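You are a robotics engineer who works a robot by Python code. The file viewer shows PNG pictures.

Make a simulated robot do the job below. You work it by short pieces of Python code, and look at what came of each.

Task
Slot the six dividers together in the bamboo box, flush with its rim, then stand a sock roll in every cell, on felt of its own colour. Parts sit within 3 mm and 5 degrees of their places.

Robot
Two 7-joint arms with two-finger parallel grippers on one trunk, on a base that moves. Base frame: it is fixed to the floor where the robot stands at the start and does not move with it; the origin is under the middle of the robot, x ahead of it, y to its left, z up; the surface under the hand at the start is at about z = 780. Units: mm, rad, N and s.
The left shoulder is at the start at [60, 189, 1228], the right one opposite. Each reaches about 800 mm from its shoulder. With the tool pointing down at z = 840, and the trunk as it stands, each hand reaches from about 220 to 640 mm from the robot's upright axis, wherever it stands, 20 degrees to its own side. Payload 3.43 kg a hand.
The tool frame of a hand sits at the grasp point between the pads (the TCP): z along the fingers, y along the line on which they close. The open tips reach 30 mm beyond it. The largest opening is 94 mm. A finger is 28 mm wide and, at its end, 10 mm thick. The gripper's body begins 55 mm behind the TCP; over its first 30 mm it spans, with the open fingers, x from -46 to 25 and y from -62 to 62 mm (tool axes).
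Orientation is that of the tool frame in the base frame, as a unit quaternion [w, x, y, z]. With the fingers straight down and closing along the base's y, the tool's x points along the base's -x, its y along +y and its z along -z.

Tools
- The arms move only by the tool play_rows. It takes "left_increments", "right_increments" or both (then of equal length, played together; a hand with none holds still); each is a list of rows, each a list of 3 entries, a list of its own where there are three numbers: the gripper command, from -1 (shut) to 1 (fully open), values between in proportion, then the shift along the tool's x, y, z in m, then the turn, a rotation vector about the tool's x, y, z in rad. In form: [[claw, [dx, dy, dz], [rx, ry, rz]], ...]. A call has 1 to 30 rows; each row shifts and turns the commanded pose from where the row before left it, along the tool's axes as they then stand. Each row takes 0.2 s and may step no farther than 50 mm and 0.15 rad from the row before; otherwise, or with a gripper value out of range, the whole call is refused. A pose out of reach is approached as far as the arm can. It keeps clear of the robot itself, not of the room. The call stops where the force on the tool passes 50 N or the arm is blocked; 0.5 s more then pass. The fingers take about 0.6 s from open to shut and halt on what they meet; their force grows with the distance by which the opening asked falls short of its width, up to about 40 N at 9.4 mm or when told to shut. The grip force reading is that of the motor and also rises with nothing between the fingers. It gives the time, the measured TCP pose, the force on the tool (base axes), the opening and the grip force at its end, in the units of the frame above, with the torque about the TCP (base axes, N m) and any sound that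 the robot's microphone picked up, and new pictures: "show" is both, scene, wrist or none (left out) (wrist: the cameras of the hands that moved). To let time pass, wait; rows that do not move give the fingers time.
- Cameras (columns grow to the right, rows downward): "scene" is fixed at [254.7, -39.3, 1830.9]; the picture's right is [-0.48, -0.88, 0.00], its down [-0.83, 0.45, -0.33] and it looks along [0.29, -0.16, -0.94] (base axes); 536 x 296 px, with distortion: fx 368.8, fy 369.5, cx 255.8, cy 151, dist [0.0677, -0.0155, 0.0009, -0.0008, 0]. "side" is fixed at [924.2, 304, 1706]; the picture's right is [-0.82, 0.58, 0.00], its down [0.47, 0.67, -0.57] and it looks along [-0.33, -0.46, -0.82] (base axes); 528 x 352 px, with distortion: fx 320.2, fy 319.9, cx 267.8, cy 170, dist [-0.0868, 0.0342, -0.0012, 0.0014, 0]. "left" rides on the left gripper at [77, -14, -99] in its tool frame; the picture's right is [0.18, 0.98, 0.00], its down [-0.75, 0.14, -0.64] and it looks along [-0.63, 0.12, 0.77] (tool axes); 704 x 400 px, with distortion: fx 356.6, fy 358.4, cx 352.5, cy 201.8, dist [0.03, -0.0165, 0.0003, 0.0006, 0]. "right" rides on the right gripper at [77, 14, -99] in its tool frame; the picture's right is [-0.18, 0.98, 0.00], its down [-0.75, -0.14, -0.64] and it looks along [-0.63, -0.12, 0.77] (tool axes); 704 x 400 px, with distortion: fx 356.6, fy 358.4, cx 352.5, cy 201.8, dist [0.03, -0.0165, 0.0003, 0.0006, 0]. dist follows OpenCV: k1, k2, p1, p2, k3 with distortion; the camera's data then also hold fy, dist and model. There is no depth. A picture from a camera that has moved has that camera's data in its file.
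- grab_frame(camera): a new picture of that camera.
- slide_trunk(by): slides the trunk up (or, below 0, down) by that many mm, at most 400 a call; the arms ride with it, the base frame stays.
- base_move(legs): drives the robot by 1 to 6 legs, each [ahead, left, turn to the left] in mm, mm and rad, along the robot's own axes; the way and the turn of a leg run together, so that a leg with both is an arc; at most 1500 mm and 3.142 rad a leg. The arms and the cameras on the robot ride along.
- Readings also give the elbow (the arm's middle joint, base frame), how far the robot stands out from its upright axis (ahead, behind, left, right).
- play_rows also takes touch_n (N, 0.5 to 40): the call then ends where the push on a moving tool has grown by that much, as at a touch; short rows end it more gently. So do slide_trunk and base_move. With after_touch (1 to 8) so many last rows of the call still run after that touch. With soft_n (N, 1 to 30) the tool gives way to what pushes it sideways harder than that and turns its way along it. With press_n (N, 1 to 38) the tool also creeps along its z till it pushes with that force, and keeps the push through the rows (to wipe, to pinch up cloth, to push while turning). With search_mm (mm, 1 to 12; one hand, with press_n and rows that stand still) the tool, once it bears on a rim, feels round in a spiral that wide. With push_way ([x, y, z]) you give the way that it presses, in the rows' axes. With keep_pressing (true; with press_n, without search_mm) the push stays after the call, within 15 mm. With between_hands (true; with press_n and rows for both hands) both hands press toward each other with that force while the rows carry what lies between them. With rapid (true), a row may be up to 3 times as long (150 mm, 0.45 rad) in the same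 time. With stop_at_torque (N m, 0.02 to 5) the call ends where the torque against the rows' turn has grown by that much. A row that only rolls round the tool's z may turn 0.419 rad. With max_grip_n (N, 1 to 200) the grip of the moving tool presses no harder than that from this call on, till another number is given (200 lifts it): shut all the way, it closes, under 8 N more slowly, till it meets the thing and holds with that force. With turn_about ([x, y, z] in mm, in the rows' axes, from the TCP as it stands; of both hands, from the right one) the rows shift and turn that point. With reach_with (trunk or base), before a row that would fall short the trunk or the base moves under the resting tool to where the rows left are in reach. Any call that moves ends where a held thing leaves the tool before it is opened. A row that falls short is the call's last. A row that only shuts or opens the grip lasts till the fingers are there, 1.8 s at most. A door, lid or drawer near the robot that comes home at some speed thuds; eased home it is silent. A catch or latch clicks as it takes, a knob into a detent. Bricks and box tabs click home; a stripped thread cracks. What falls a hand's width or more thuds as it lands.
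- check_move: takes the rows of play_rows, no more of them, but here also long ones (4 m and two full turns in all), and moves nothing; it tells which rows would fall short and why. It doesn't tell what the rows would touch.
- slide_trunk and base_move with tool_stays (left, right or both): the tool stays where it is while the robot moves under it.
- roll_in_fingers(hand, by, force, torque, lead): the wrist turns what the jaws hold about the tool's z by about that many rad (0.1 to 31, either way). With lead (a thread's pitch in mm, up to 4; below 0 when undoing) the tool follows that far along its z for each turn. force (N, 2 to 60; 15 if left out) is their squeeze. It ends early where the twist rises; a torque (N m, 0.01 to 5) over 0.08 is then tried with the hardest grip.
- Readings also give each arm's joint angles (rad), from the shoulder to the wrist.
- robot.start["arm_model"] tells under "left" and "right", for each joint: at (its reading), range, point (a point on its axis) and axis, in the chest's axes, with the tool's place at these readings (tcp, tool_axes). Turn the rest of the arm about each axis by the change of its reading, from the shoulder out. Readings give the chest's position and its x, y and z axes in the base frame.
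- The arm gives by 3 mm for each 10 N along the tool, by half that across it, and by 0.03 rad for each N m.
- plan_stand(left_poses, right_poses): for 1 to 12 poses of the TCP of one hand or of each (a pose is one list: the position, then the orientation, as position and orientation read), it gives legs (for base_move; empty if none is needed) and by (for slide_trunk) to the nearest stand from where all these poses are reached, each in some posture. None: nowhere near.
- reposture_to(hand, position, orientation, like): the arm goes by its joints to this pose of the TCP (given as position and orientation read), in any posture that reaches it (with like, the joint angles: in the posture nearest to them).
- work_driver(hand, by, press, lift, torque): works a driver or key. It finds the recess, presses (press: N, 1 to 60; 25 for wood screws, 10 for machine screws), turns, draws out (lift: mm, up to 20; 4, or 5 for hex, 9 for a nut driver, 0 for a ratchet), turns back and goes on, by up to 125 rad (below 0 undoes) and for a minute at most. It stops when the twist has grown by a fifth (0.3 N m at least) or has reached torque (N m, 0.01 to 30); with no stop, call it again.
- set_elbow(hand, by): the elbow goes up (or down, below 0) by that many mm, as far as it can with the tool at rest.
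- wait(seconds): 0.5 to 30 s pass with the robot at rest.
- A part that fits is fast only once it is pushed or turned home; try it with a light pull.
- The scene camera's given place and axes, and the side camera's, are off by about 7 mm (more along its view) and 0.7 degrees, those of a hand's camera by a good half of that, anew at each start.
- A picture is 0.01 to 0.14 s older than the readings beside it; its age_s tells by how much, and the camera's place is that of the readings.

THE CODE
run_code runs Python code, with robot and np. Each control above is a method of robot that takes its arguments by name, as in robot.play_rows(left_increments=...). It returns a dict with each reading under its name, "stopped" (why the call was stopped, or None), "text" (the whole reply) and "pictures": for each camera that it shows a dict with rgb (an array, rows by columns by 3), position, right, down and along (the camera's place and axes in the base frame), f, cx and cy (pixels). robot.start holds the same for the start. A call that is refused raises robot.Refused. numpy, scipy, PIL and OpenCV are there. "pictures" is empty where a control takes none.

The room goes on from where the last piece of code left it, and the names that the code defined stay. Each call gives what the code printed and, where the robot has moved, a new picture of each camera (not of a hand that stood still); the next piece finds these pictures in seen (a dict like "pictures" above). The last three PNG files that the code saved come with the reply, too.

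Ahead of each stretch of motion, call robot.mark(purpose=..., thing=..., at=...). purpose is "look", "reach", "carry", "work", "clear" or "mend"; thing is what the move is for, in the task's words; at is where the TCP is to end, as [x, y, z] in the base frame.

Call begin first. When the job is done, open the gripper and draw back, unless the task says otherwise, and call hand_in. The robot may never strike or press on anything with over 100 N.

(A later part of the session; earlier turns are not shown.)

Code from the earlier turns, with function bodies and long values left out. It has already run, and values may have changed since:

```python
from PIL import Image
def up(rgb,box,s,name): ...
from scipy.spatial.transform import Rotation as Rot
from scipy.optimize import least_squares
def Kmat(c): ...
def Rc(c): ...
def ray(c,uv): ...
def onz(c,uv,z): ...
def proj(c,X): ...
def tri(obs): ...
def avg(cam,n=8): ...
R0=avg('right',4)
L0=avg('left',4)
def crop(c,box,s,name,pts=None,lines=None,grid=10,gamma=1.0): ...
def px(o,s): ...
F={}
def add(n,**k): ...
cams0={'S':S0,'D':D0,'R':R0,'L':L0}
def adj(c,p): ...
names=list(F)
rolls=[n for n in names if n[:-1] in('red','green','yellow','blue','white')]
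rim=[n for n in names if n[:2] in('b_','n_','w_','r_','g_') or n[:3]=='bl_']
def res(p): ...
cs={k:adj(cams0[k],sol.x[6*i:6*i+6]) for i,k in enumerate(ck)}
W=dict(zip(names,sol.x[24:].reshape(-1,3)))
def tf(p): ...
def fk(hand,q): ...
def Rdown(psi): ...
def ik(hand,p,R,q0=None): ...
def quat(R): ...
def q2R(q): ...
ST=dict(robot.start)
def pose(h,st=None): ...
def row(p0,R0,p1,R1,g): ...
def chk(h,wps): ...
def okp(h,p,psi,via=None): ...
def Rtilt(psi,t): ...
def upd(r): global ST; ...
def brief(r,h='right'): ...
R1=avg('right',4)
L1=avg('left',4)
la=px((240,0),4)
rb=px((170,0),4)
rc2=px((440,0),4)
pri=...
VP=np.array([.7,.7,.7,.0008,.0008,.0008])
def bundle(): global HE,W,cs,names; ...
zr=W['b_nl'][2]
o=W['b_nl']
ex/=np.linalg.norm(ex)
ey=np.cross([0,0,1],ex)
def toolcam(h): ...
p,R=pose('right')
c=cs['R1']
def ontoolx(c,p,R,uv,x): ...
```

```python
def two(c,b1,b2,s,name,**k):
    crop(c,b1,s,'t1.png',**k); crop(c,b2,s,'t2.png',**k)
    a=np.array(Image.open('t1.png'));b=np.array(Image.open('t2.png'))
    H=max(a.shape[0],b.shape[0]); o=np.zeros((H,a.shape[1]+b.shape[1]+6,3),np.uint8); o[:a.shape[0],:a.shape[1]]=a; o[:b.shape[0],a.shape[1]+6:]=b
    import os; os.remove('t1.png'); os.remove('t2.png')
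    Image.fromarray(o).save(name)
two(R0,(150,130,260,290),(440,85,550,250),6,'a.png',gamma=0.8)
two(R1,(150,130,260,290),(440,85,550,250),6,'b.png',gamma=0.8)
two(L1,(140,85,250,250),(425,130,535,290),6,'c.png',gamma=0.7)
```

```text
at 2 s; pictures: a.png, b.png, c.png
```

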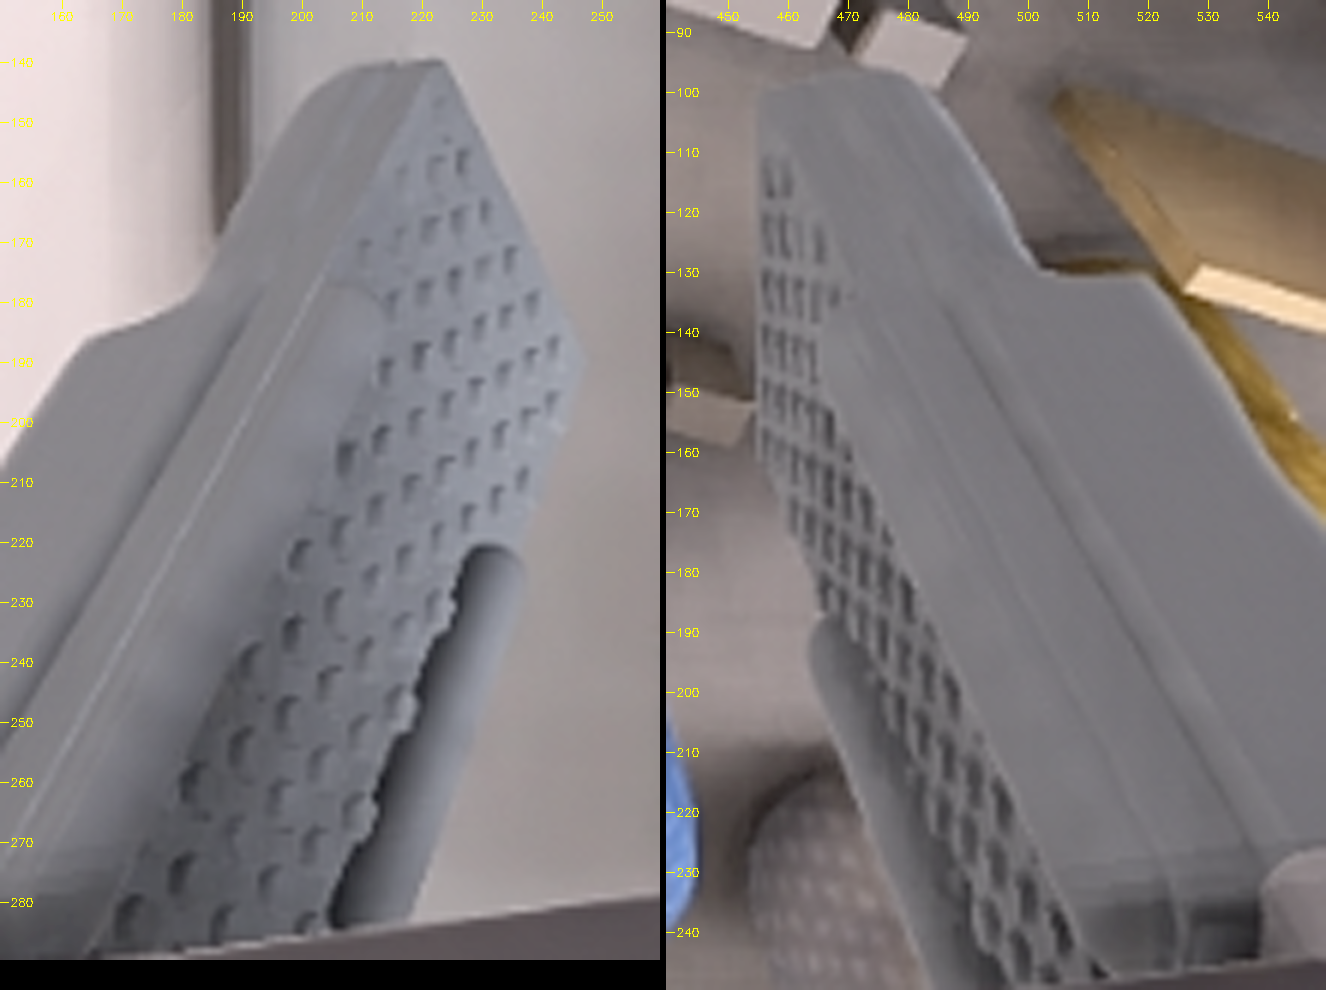

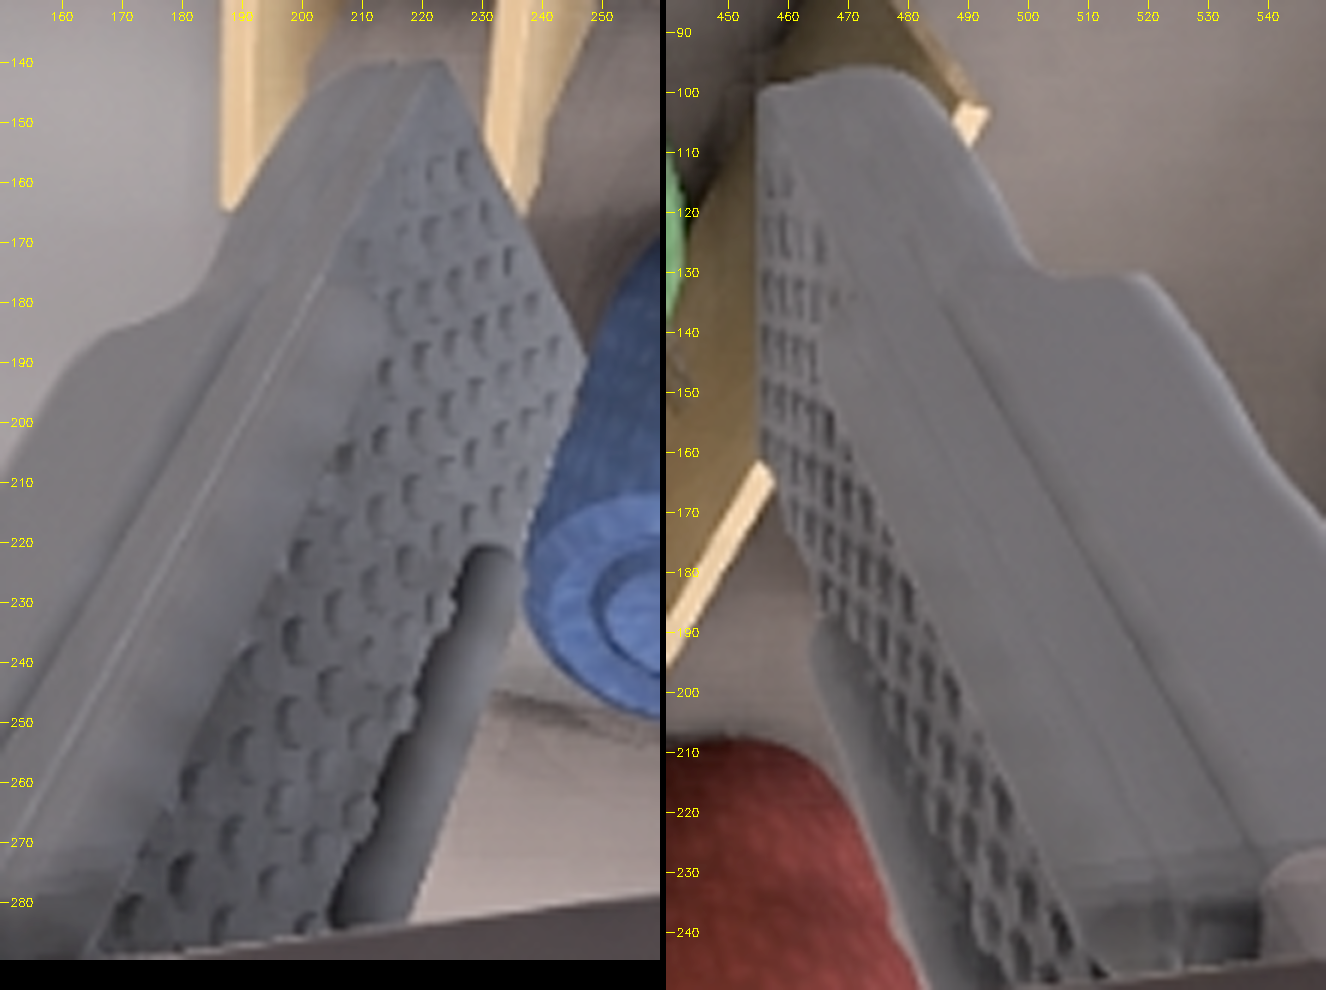

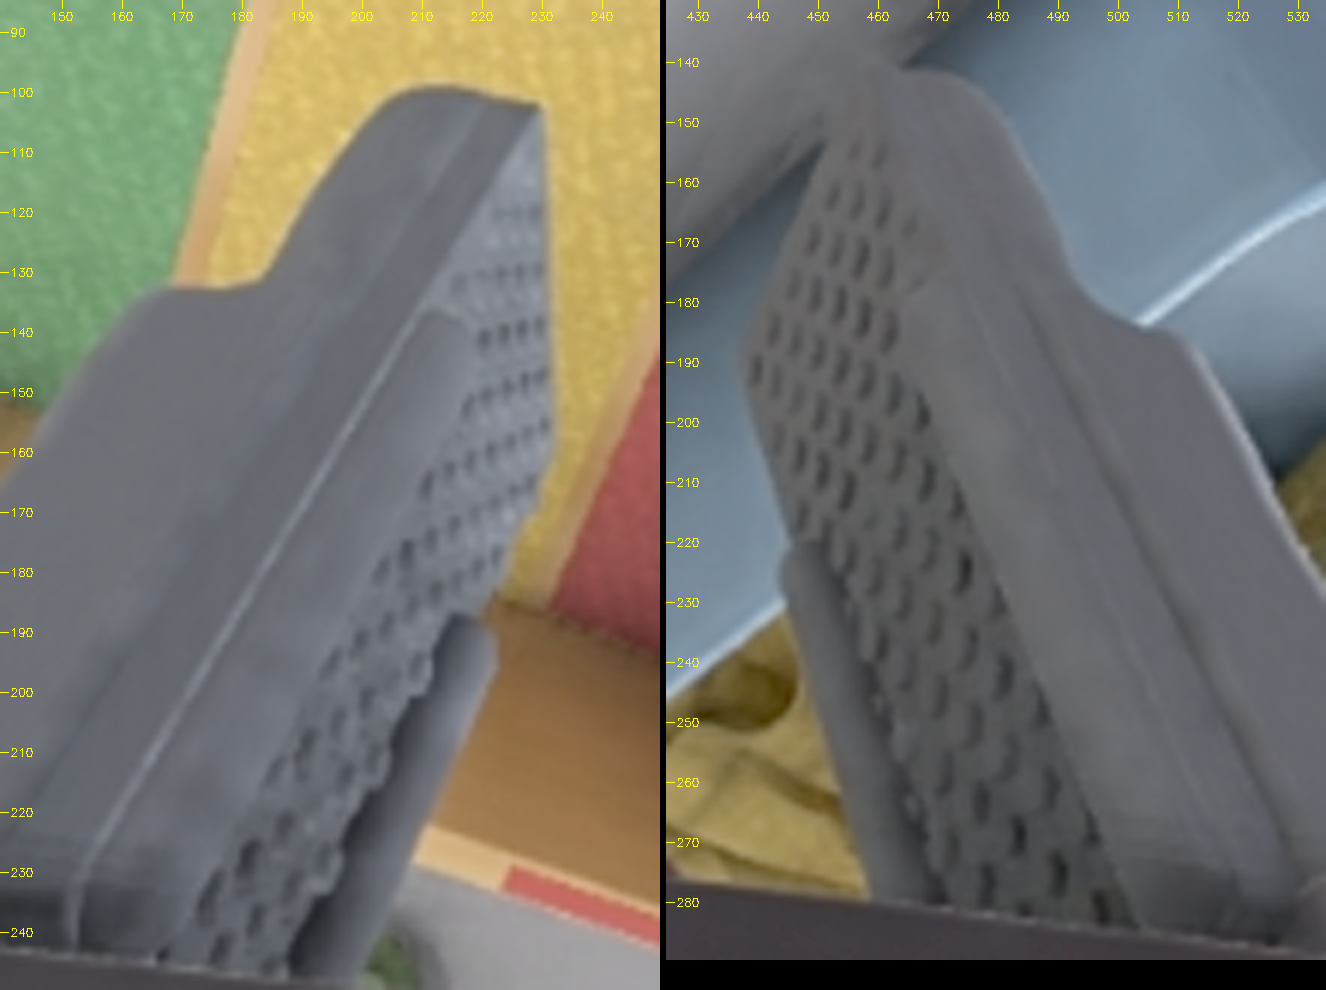

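```python
def orth(M): u,_,vt=np.linalg.svd(M); return u@vt
NOM={'R':(np.array([77.3,14.2,-99.3]),orth(np.array([[-0.1845,0.9828,0],[-0.7530,-0.1414,-0.6427],[-0.6316,-0.1186,0.7661]]))),
     'L':(np.array([77.3,-14.2,-99.3]),orth(np.array([[0.1845,0.9828,0],[-0.7530,0.1414,-0.6427],[-0.6316,0.1186,0.7661]])))}
HN={'R':'right','L':'left'}
TP={}   # tool pose of each hand view
def regview(k,c,st):
    h=k[0]; o,M=NOM[h]
    p1,Ra=pose(HN[h],st); Rb=orth(Rc(c)).T@M
    R=Rot.from_matrix([Ra,Rb]).mean(weights=[1,1.5]).as_matrix()
    p2=c['position']-R@o
    TP[k]=((p1+p2)/2,R); cams0[k]=c
    return (p2-p1).round(1),Rot.from_matrix(Rb@Ra.T).as_rotvec().round(4)
for k,c,st in (('R',R0,robot.start),('L',L0,robot.start),('R1',R1,ST),('L1',L1,ST)): print(k,regview(k,c,st))
def tcam(h,he):
    o,M=NOM[h]; c=dict(cams0[h]); c['position']=o+he[:3]
    c['right'],c['down'],c['along']=M@Rot.from_rotvec(he[3:]).as_matrix().T
    return c
def toolpose(k,v):
    p,R=TP[k]; return p+v[:3],Rot.from_rotvec(v[3:]).as_matrix()@R
def wcam(tc,p,R,rgb=None):
    c=dict(tc); c['position']=p+R@tc['position']; c['right'],c['down'],c['along']=Rc(tc)@R.T
    if rgb is not None: c['rgb']=rgb
    return c
FING={'R':np.array([(223.3,139.6),(247.5,190),(455,99.6),(455,161.5)]),'L':np.array([(229.9,101.8),(232,160.5),(458,139.3),(437.3,191)])}
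def fingpts(g,zt,hw): return np.array([[hw,-g,zt],[-hw,-g,zt],[hw,g,zt],[-hw,g,zt]])
pri.update(R=np.array([2.7,2.7,2.7,.0045,.0045,.0045]),L=np.array([2.7,2.7,2.7,.0045,.0045,.0045]))
VP=np.array([.6,.6,.6,.001,.001,.001])
del F['sC_far']['R1'],F['L1_far']['R1']
def bundle(verbose=True):
    global names,cs,W,HE,TC,VV,FG
    names=list(F); hv=list(TP); nc=27+6*len(hv)
    X0=np.array([W[n] if n in W else tri([(cs.get(k,cams0[k]),v) for k,v in F[n].items()])[0] for n in names])
    def mk(p):
        g=dict(zip('SDRL',p[:24].reshape(4,6))); v=dict(zip(hv,p[27:nc].reshape(-1,6)))
        tc={h:tcam(h,g[h]) for h in 'RL'}
        c={k:adj(cams0[k],g[k]) for k in 'SD'}
        for k in hv: c[k]=wcam(tc[k[0]],*toolpose(k,v[k]),cams0[k]['rgb'])
        return c,g,v,tc
    groups=[[names.index(n) for n in g] for g in (rolls,rim,[n for n in names if n[0]=='s'],[n for n in names if n[0]=='L'])]
    ob={k:([i for i,n in enumerate(names) if k in F[n]],np.array([F[n][k] for n in names if k in F[n]])) for k in cams0}
    def res(p):
        c,g,v,tc=mk(p); X=p[nc:].reshape(-1,3)
        r=[]
        for k,(ii,uv) in ob.items():
            if len(ii): r.append(((proj(c[k],X[ii])-uv)/(0.3 if k in'SD' else 0.5)).ravel())
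        for h in 'RL': r.append(((proj(tc[h],fingpts(*(p[24:27]+[47,30,14])))-FING[h])/0.7).ravel())
        r=np.concatenate(r); r=np.sign(r)*np.sqrt(2*(np.sqrt(1+r*r)-1)+1e-12)
        r=[r]+[g[k]/pri[k] for k in g]+[v[k]/VP for k in v]+[p[24:27]/[1.5,1,.7]]
        for ii in groups: z=X[ii,2]; r.append((z-z.mean())/0.4)
        return np.concatenate(r)
    so=least_squares(res,np.r_[np.zeros(nc),X0.ravel()],x_scale='jac')
    cs,HE,VV,TC=mk(so.x); W=dict(zip(names,so.x[nc:].reshape(-1,3))); FG=so.x[24:27]+[47,30,14]
    if verbose:
        with np.printoptions(precision=4): print(HE,'\n',VV,'\n',FG,so.cost)
        for h in 'RL': print((proj(TC[h],fingpts(*FG))-FING[h]).round(1).tolist())
bundle()
for n in ['L1_near','L1_far','L2_near','L2_far','b_nl','b_nr','b_fl','b_fr','bb_nl','blue3','mat_nl']: print(n,W[n].round(1))
```

```text
R (array([-1.2,  0.6,  0.3]), array([ 0.001, -0.   , -0.   ]))
L (array([ 1., -1.,  0.]), array([-0.001,  0.   , -0.   ]))
R1 (array([-0.1, -0.5,  1.8]), array([-0.001,  0.   , -0.   ]))
L1 (array([ 2.7, -1.6,  0.3]), array([ 0.   ,  0.003, -0.002]))
{'S': array([-1.7959,  4.3903,  2.4321, -0.0019,  0.0041, -0.009 ]), 'D': array([-1.6969,  5.6342,  2.5276, -0.0057,  0.0024,  0.0003]), 'R': array([ 0.2157,  4.4455,  0.5589, -0.003 , -0.0007, -0.0017]), 'L': array([ 3.4917,  2.9225, -1.9183, -0.003 ,  0.    ,  0.0019])} 
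 {'R': array([-0.1092, -0.0534,  0.0996, -0.    ,  0.    ,  0.0004]), 'L': array([ 0.1526,  0.3831,  0.1575,  0.0002, -0.0002,  0.0003]), 'R1': array([ 0.3272, -0.0661, -0.054 ,  0.0002, -0.0001, -0.0006]), 'L1': array([-0.3986, -0.3915, -0.0545, -0.0002,  0.0001, -0.0002])} 
 [46.6381 29.7732 13.6852] 56.048233828848915
[[-0.2, 0.0], [0.4, 1.5], [0.0, -0.1], [-0.0, -1.9]]
[[-0.0, -0.3], [0.2, -0.1], [0.4, 0.8], [-0.7, -0.1]]
L1_near [ 397.4 -456.2  842.5]
L1_far [ 691.6 -610.7  842.4]
L2_near [ 382.6 -484.5  842.4]
L2_far [ 676.5 -638.6  842.5]
b_nl [659.4 190.5 840.4]
b_nr [ 550.3 -124.5  840.4]
b_fl [853.3 124.2 840.4]
b_fr [ 743.9 -191.1  840.4]
bb_nl [659.  189.9 778.2]
blue3 [ 544.7 -466.4  859.4]
mat_nl [ 468.  -142.5  781. ]
at 2 s; pictures: none, as the robot has not moved
```

```python
from scipy.spatial.transform import Slerp
def G(w): return float(np.clip(w/47.0-1,-1,1))
def dense(p0,R0,wps,rad):
    P_=[np.array(p0,float)]+[np.array(w[0],float) for w in wps]; Rs=[R0]+[w[1] for w in wps]
    n=len(P_); L=[max(np.linalg.norm(P_[i+1]-P_[i]),1e-6) for i in range(n-1)]
    sl=Slerp(np.arange(n),Rot.from_matrix(Rs))
    rads=[0]+[min(rad[i-1] if np.ndim(rad) else rad,L[i-1]*(1 if i==1 else .5),L[i]*(1 if i==n-2 else .5)) for i in range(1,n-1)]+[0]
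    pts=[];us=[]
    for i in range(n-1):
        a=rads[i]/L[i]; b=1-rads[i+1]/L[i]
        for t in np.linspace(a,b,40): pts.append(P_[i]+(P_[i+1]-P_[i])*t); us.append(i+t)
        if i<n-2:
            c=rads[i+1]/L[i+1]; A=pts[-1]; B=P_[i+1]; C=B+(P_[i+2]-B)*c
            for t in np.linspace(0,1,22)[1:-1]:
                pts.append((1-t)**2*A+2*t*(1-t)*B+t*t*C); us.append((1-t)**2*(i+b)+2*t*(1-t)*(i+1)+t*t*(i+1+c))
    return np.array(pts),np.clip(np.array(us),0,n-1),sl
def mkpath(p0,R0,wps,v=42,w=0.135,rad=40,n=None,v0=0.35,v1=0.25,ramp=2.0):
    pts,us,sl=dense(p0,R0,wps,rad); Rs=sl(us)
    ds=np.maximum(np.linalg.norm(np.diff(pts,axis=0),axis=1)/v,(Rs[:-1].inv()*Rs[1:]).magnitude()/w)+1e-9
    s=np.r_[0,np.cumsum(ds)]; S_=s[-1]; sm=(s[1:]+s[:-1])/2
    sp=np.minimum(1,np.minimum(np.sqrt(v0**2+sm/ramp*(1-v0**2)),np.sqrt(v1**2+(S_-sm)/ramp*(1-v1**2))))
    T=np.r_[0,np.cumsum(ds/sp)]; n=n or max(1,int(np.ceil(T[-1]-1e-3)))
    tt=np.linspace(0,T[-1],n+1)[1:]
    Pn=np.c_[[np.interp(tt,T,pts[:,i]) for i in range(3)]].T; un=np.interp(tt,T,us)
    return [(Pn[i],sl(un[i]).as_matrix(),un[i]) for i in range(n)]
GR={'right':1.0,'left':1.0}
def torows(p,R,path,g):
    rows=[]
    for i,(p1,R1_,u) in enumerate(path):
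        rows.append(row(p,R,p1,R1_,g(i,len(path),u) if callable(g) else g)); p,R=p1,R1_
    return rows
def ramp_g(a,b,u0=0.0,u1=0.7): return lambda i,n,u: a+(b-a)*float(np.clip(((i+1)/n-u0)/(u1-u0),0,1))
L1c=(W['L1_near']+W['L1_far'])/2; d=W['L1_far']-W['L1_near']; psiL=np.arctan2(d[1],d[0]); print(L1c,np.degrees(psiL))
pr,Rr=toolpose('R1',VV['R1']); pl,Rl=toolpose('L1',VV['L1'])
tgt=np.array([L1c[0],L1c[1],905])
pathl=mkpath(pl,Rl,[([665,290,1005],Rtilt(np.radians(-62),0.26))]); N=len(pathl)
pathr=mkpath(pr,Rr,[(tgt+[0,0,40],Rdown(psiL*0.8)),(tgt,Rdown(psiL))],n=N,rad=35)
rl=torows(pl,Rl,pathl,1.0); rr=torows(pr,Rr,pathr,ramp_g(1,G(18)))
print(N,robot.check_move(left_increments=rl,right_increments=rr)['text'])
robot.mark(purpose='reach',thing='long divider',at=tgt.round().tolist())
r=upd(robot.play_rows(left_increments=rl,right_increments=rr)); brief(r); brief(r,'left'); GR['right']=G(18)
print(r['chest position'],r['chest axes'],r['right_joint angles'])
def snap(k,n=3):
    c=avg(HN[k[0]],n); e=regview(k,c,ST); VV[k]=np.zeros(6); cs[k]=wcam(TC[k[0]],*TP[k],c['rgb']); return e
print(snap('R2'),snap('L2')); print(TP['R2'][0],Rot.from_matrix(TP['R2'][1]@Rdown(psiL).T).as_rotvec())
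```

```text
[ 544.532 -533.433  842.437] -27.703410941775154
11 every row is in reach
t 5.1 stop: None | pos [542.9, -532.7, 905.4] [0.003, 0.241, 0.971, 0.002] F [-0.5, 0.9, 0.2] T [0.02, 0.0, -0.01] w 18.0 g 0.1
t 5.1 stop: None | pos [662.1, 289.6, 1004.0] [0.111, 0.51, 0.85, -0.063] F [-0.1, 0.0, -0.7] T [0.01, 0.0, 0.01] w 93.9 g 0.0
[223.5, -0.5, 1229.0] [[1.0, 0.0015, -0.0008], [-0.0015, 1.0, 0.0003], [0.0008, -0.0003, 1.0]] [0.93, 0.873, 0.431, 1.4, 0.017, 0.436, -0.457]
(array([-0.5,  1. , -0.2]), array([0.001, 0.003, 0.002])) (array([ 1.7, -0.1, -1.1]), array([-0.   ,  0.001, -0.   ]))
[ 542.658 -532.179  905.282] [ 0.003 -0.005 -0.002]
at 5 s; pictures: scene, right, left, side
```

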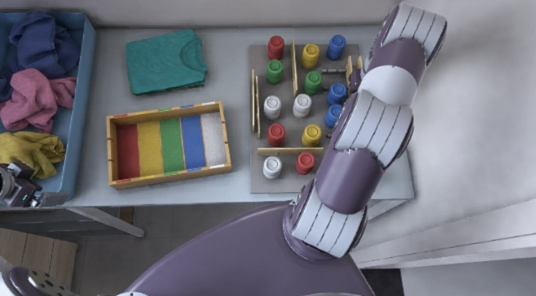

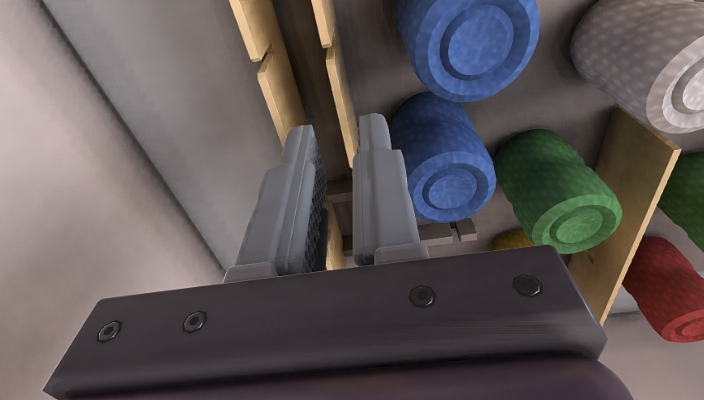

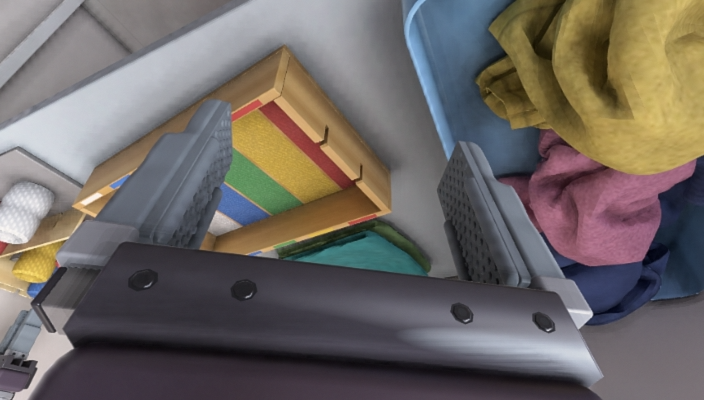

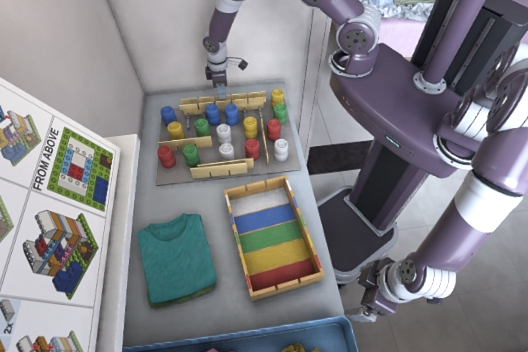

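```python
def frame(x,y,z,psi): return np.array([x,y,z],float),Rot.from_euler('z',psi).as_matrix()
def polyproj(c,P_,n=8):
    P_=np.array(P_,float); Q=np.concatenate([np.linspace(a,b,n) for a,b in zip(P_[:-1],P_[1:])])
    Q=Q[((Q-c['position'])@c['along'])>20]
    uv=proj(c,Q) if len(Q) else np.zeros((0,2))
    return uv[(np.abs(uv-[350,200])<[520,380]).all(1)]
def longtop(o,R):
    xs=[-166,-98.5,-93.5,-34.5,-29.5,29.5,34.5,93.5,98.5,166]
    return [np.array([[a,-2,0],[b,-2,0],[b,2,0],[a,2,0],[a,-2,0]])@R.T+o for a,b in zip(xs[::2],xs[1::2])]
c=cs['R2']
ls=[polyproj(c,p) for p in longtop(*frame(*L1c,psiL))+longtop(*frame(*(W['L2_near']+W['L2_far'])/2,psiL))]
crop(c,(220,0,460,280),4,'a.png',lines=ls,pts=list(proj(TC['R'],fingpts(8.7,29.8,13.7)))+[proj(c,W['blue2'])],gamma=0.8)
crop(c,(380,0,704,350),3,'b.png',pts=[proj(c,W[n]) for n in rolls+['sC_near']],gamma=0.8,grid=20)
crop(cs['L2'],(0,30,420,280),3,'c.png',pts=[proj(cs['L2'],W[n]) for n in rim+['bb_nl','white3']],gamma=0.8,grid=20)
```

```text
at 5 s; pictures: a.png, b.png, c.png
```

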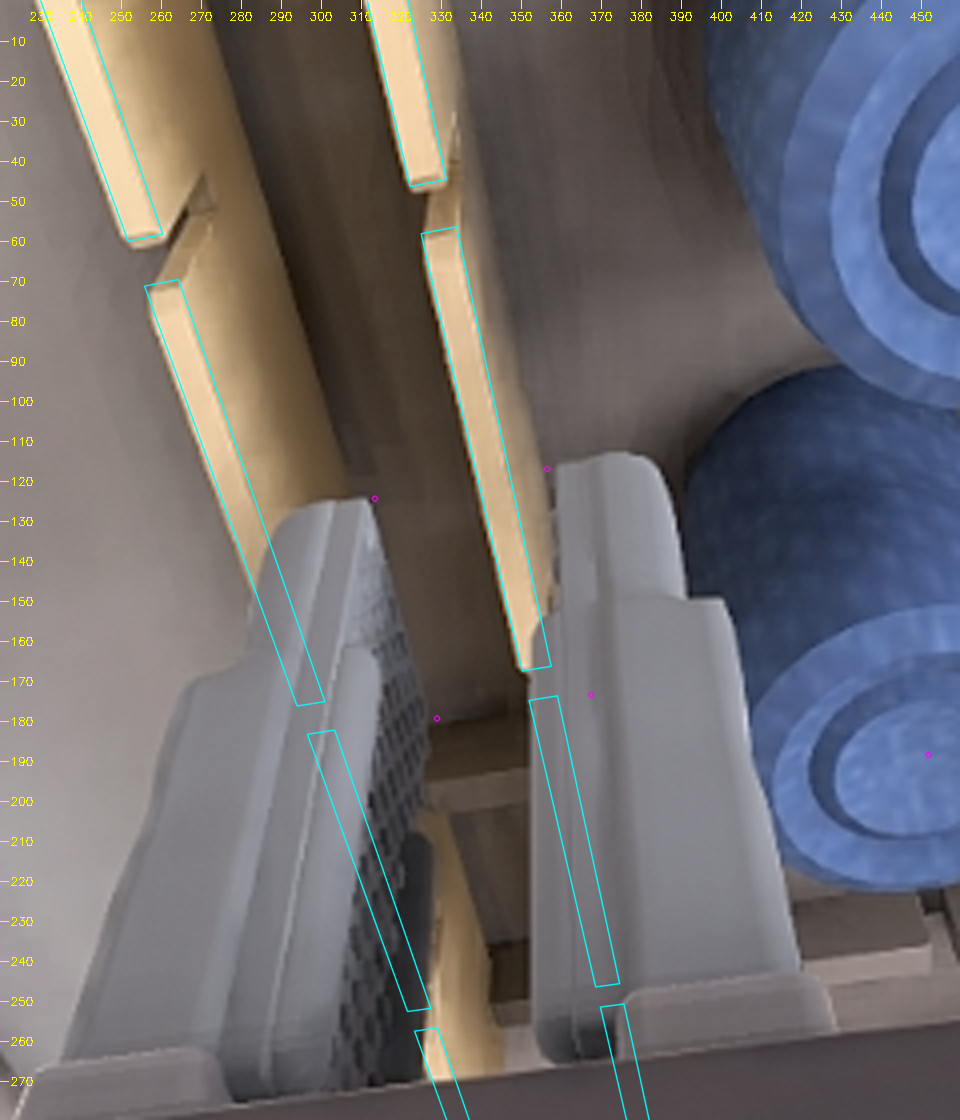

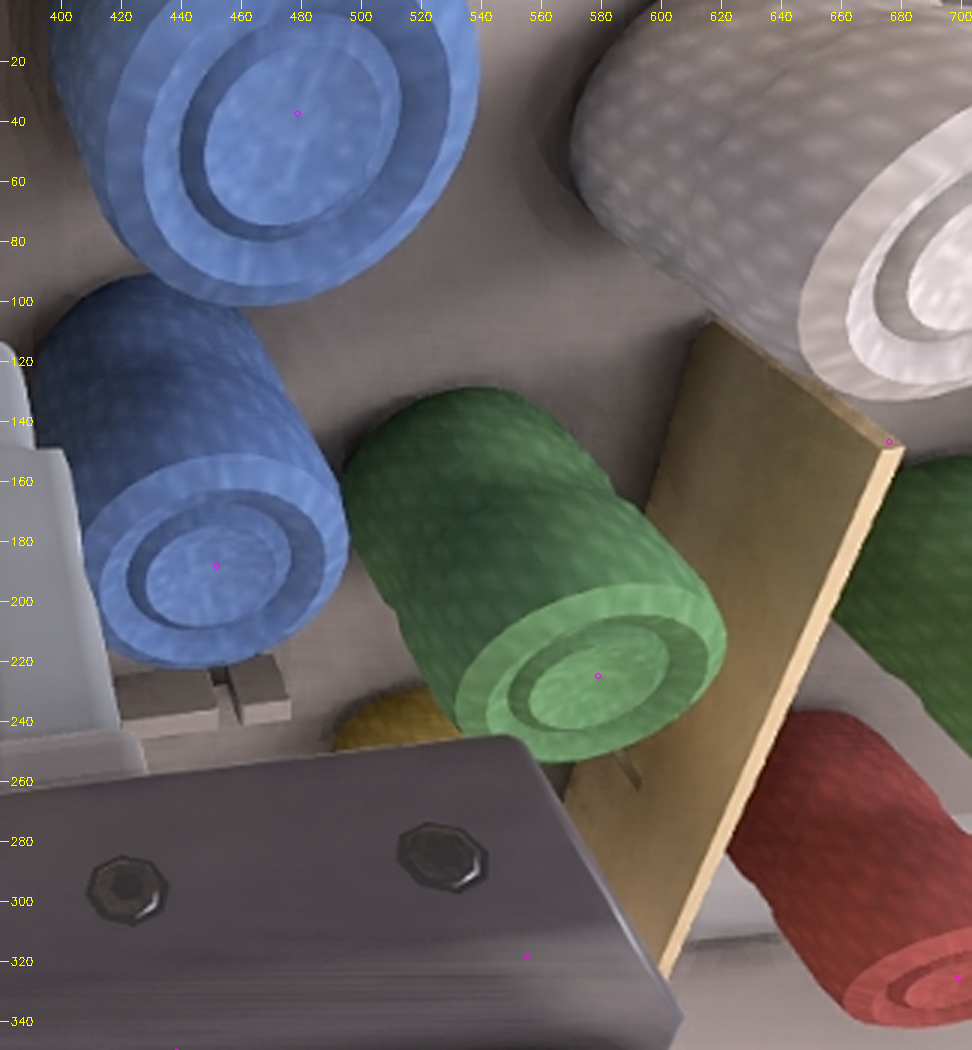

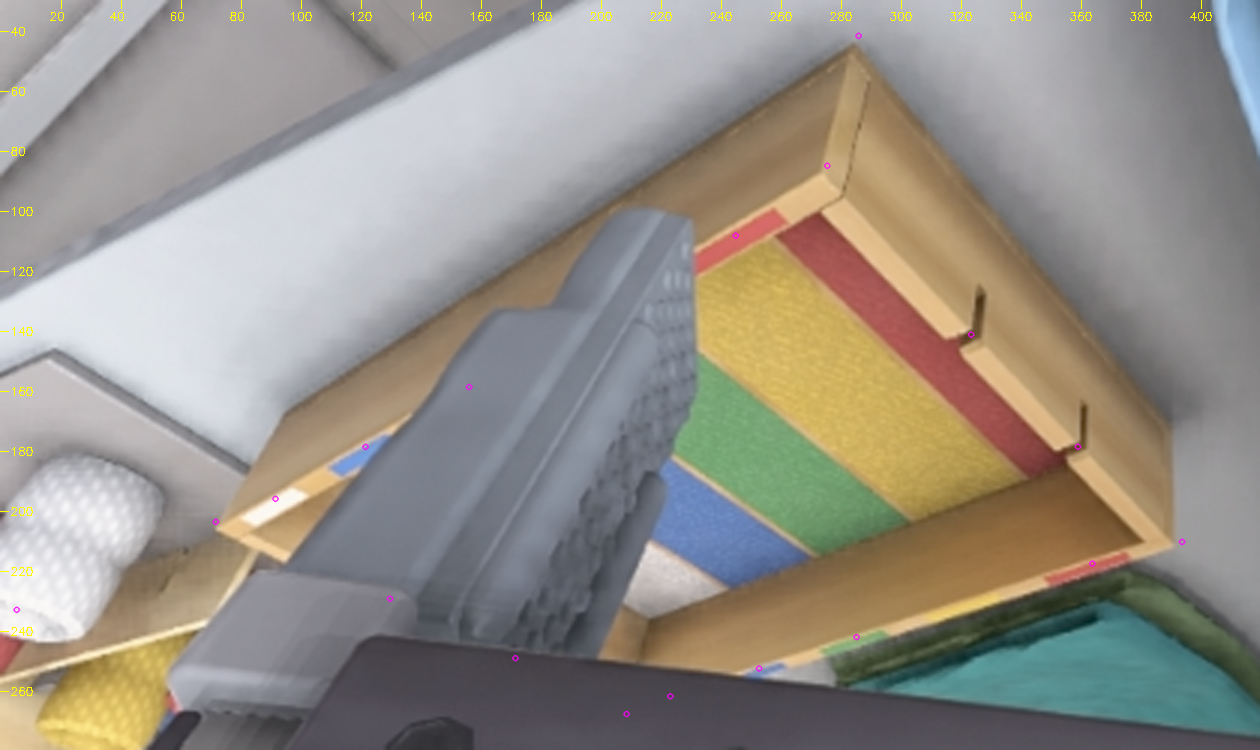

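```python
CUR={}
def cur(h='right'):
    # best estimate of the tool pose now: reading averaged with the camera's pose
    c=robot.grab_frame(camera=h)['pictures'][h]; o,M=NOM[h[0].upper()]
    p1,Ra=pose(h); Rb=orth(Rc(c)).T@M
    R=Rot.from_matrix([Ra,Rb]).mean(weights=[1,1.5]).as_matrix()
    return (p1+c['position']-R@o)/2,R
def go(wps,g=None,h='right',start=None,tail=(),pk={},**kw):
    p,R=start or cur(h)
    g=GR[h] if g is None else g
    rows=torows(p,R,mkpath(p,R,wps,**pk),g)+[[t,[0,0,0],[0,0,0]] for t in tail]
    assert len(rows)<=30,len(rows)
    t=robot.check_move(**{h+'_increments':rows})['text']
    assert t.startswith('every'),t
    r=upd(robot.play_rows(**{h+'_increments':rows},**kw)); GR[h]=rows[-1][0]; brief(r,h)
    for line in r['text'].split('\n'):
        if not line.startswith(('t:','left_','right_','trunk','robot x','stands','chest')): print('  >',line)
    return r
def grip(g,h='right',**kw):
    r=upd(robot.play_rows(**{h+'_increments':[[g,[0,0,0],[0,0,0]]]},**kw)); GR[h]=g; brief(r,h); return r
tgt=np.array([L1c[0],L1c[1],837.5])
robot.mark(purpose='reach',thing='long divider',at=tgt.round().tolist())
r=go([(tgt+[0,0,35],Rdown(psiL)),(tgt,Rdown(psiL))],start=TP['R2'],pk=dict(v=25))
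p,R=cur(); print(p-tgt,Rot.from_matrix(R@Rdown(psiL).T).as_rotvec())
r=grip(-1)
print(snap('R3')); p,R=TP['R3']; print(p-tgt,Rot.from_matrix(R@Rdown(psiL).T).as_rotvec())
c=cs['R3']
ls=[polyproj(c,p) for p in longtop(*frame(*L1c,psiL))+longtop(*frame(*(W['L2_near']+W['L2_far'])/2,psiL))]
crop(c,(160,0,460,280),4,'a.png',lines=ls,gamma=0.8)
```

```text
t 6.6 stop: None | pos [546.3, -535.3, 835.4] [0.001, 0.24, 0.971, -0.002] F [0.0, -0.4, -0.2] T [-0.02, 0.0, -0.02] w 18.0 g 0.1
  > right joints allow a turn about the tool's z of: [3.316, -2.443]
[ 0.967 -1.591 -1.404] [-0.004  0.    -0.   ]
t 7.2 stop: None | pos [546.7, -535.4, 835.1] [0.001, 0.24, 0.971, -0.002] F [-0.5, -0.2, -0.5] T [0.02, 0.0, 0.04] w 7.6 g 40.2
(array([-1.6,  0.4,  1.5]), array([0.001, 0.003, 0.003]))
[ 1.372 -1.75  -1.671] [-0.004  0.001  0.   ]
at 7 s; pictures: scene, right, side, a.png
```

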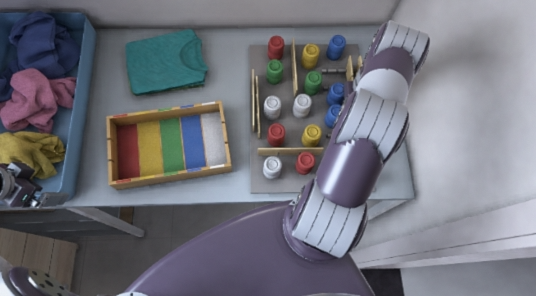

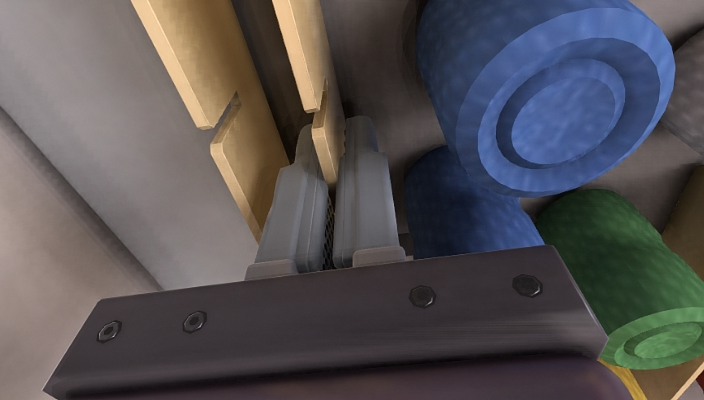

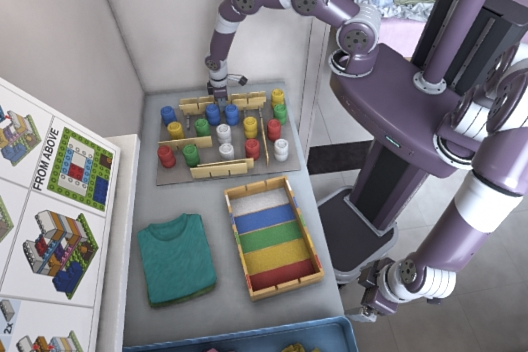

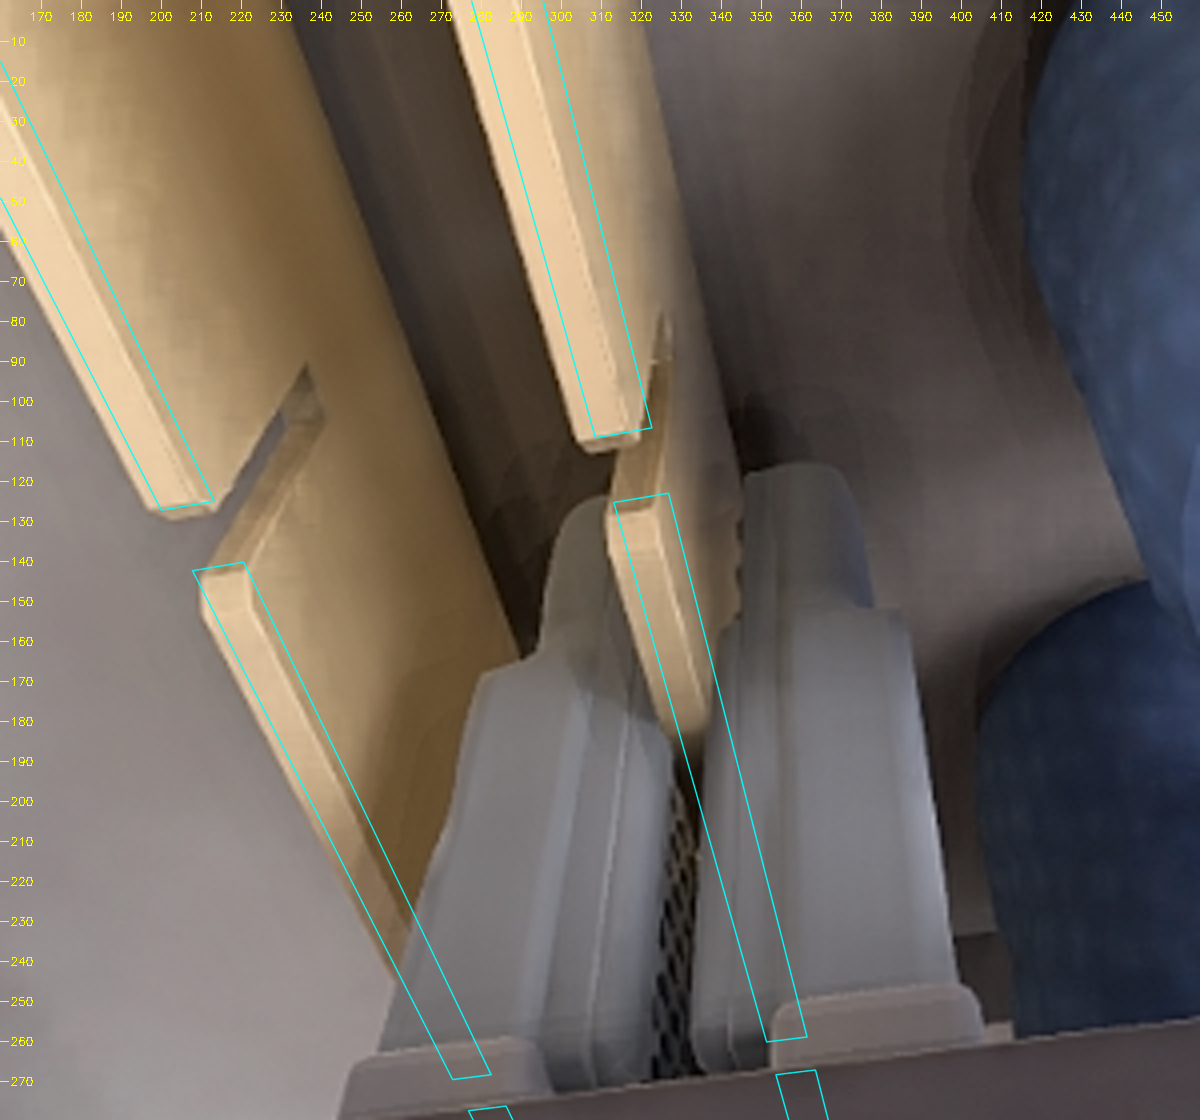

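```python
CMD=(tgt.copy(),Rdown(psiL))
Bc=np.mean([W[n] for n in('b_nl','b_nr','b_fl','b_fr')],0); d=W['b_nl']+W['b_fl']-W['b_nr']-W['b_fr']; psiB=np.arctan2(d[1],d[0]); print(Bc,np.degrees(psiB))
U=np.array([np.cos(psiB),np.sin(psiB),0]); V=np.array([np.sin(psiB),-np.cos(psiB),0]); Z=np.array([0,0,1.])
LOG=[('R2',np.array([L1c[0],L1c[1],905]),Rdown(psiL))]
p0,R0_=TP['R3']
t1=Bc+32*V-140*U; t1[2]=942
robot.mark(purpose='carry',thing='long divider',at=(Bc+32*V-5*Z).round().tolist())
r=go([(p0+[0,0,108],R0_),(t1,Rdown(psiB))],start=(p0,R0_),pk=dict(rad=25,v0=0.25))
print(snap('R4')); p,R=TP['R4']; print(p-t1,Rot.from_matrix(R@Rdown(psiB).T).as_rotvec())
c=cs['R4']
crop(c,(0,0,704,300),2,'a.png',pts=[proj(c,W[n]) for n in rim],gamma=0.8,grid=20)
```

```text
[701.715  -0.206 840.391] 70.87715131221496
t 11.9 stop: None | pos [684.9, -140.8, 942.1] [-0.001, -0.58, 0.815, 0.0] F [-0.3, 0.0, 0.0] T [-0.05, 0.0, 0.0] w 7.6 g 40.1
  > right joints allow a turn about the tool's z of: [4.014, -1.745]
(array([-1.5, -0.3,  0.1]), array([ 0.   ,  0.001, -0.002]))
[-1.94   2.038  0.125] [-0.001  0.002 -0.001]
at 12 s; pictures: scene, right, side, a.png
```

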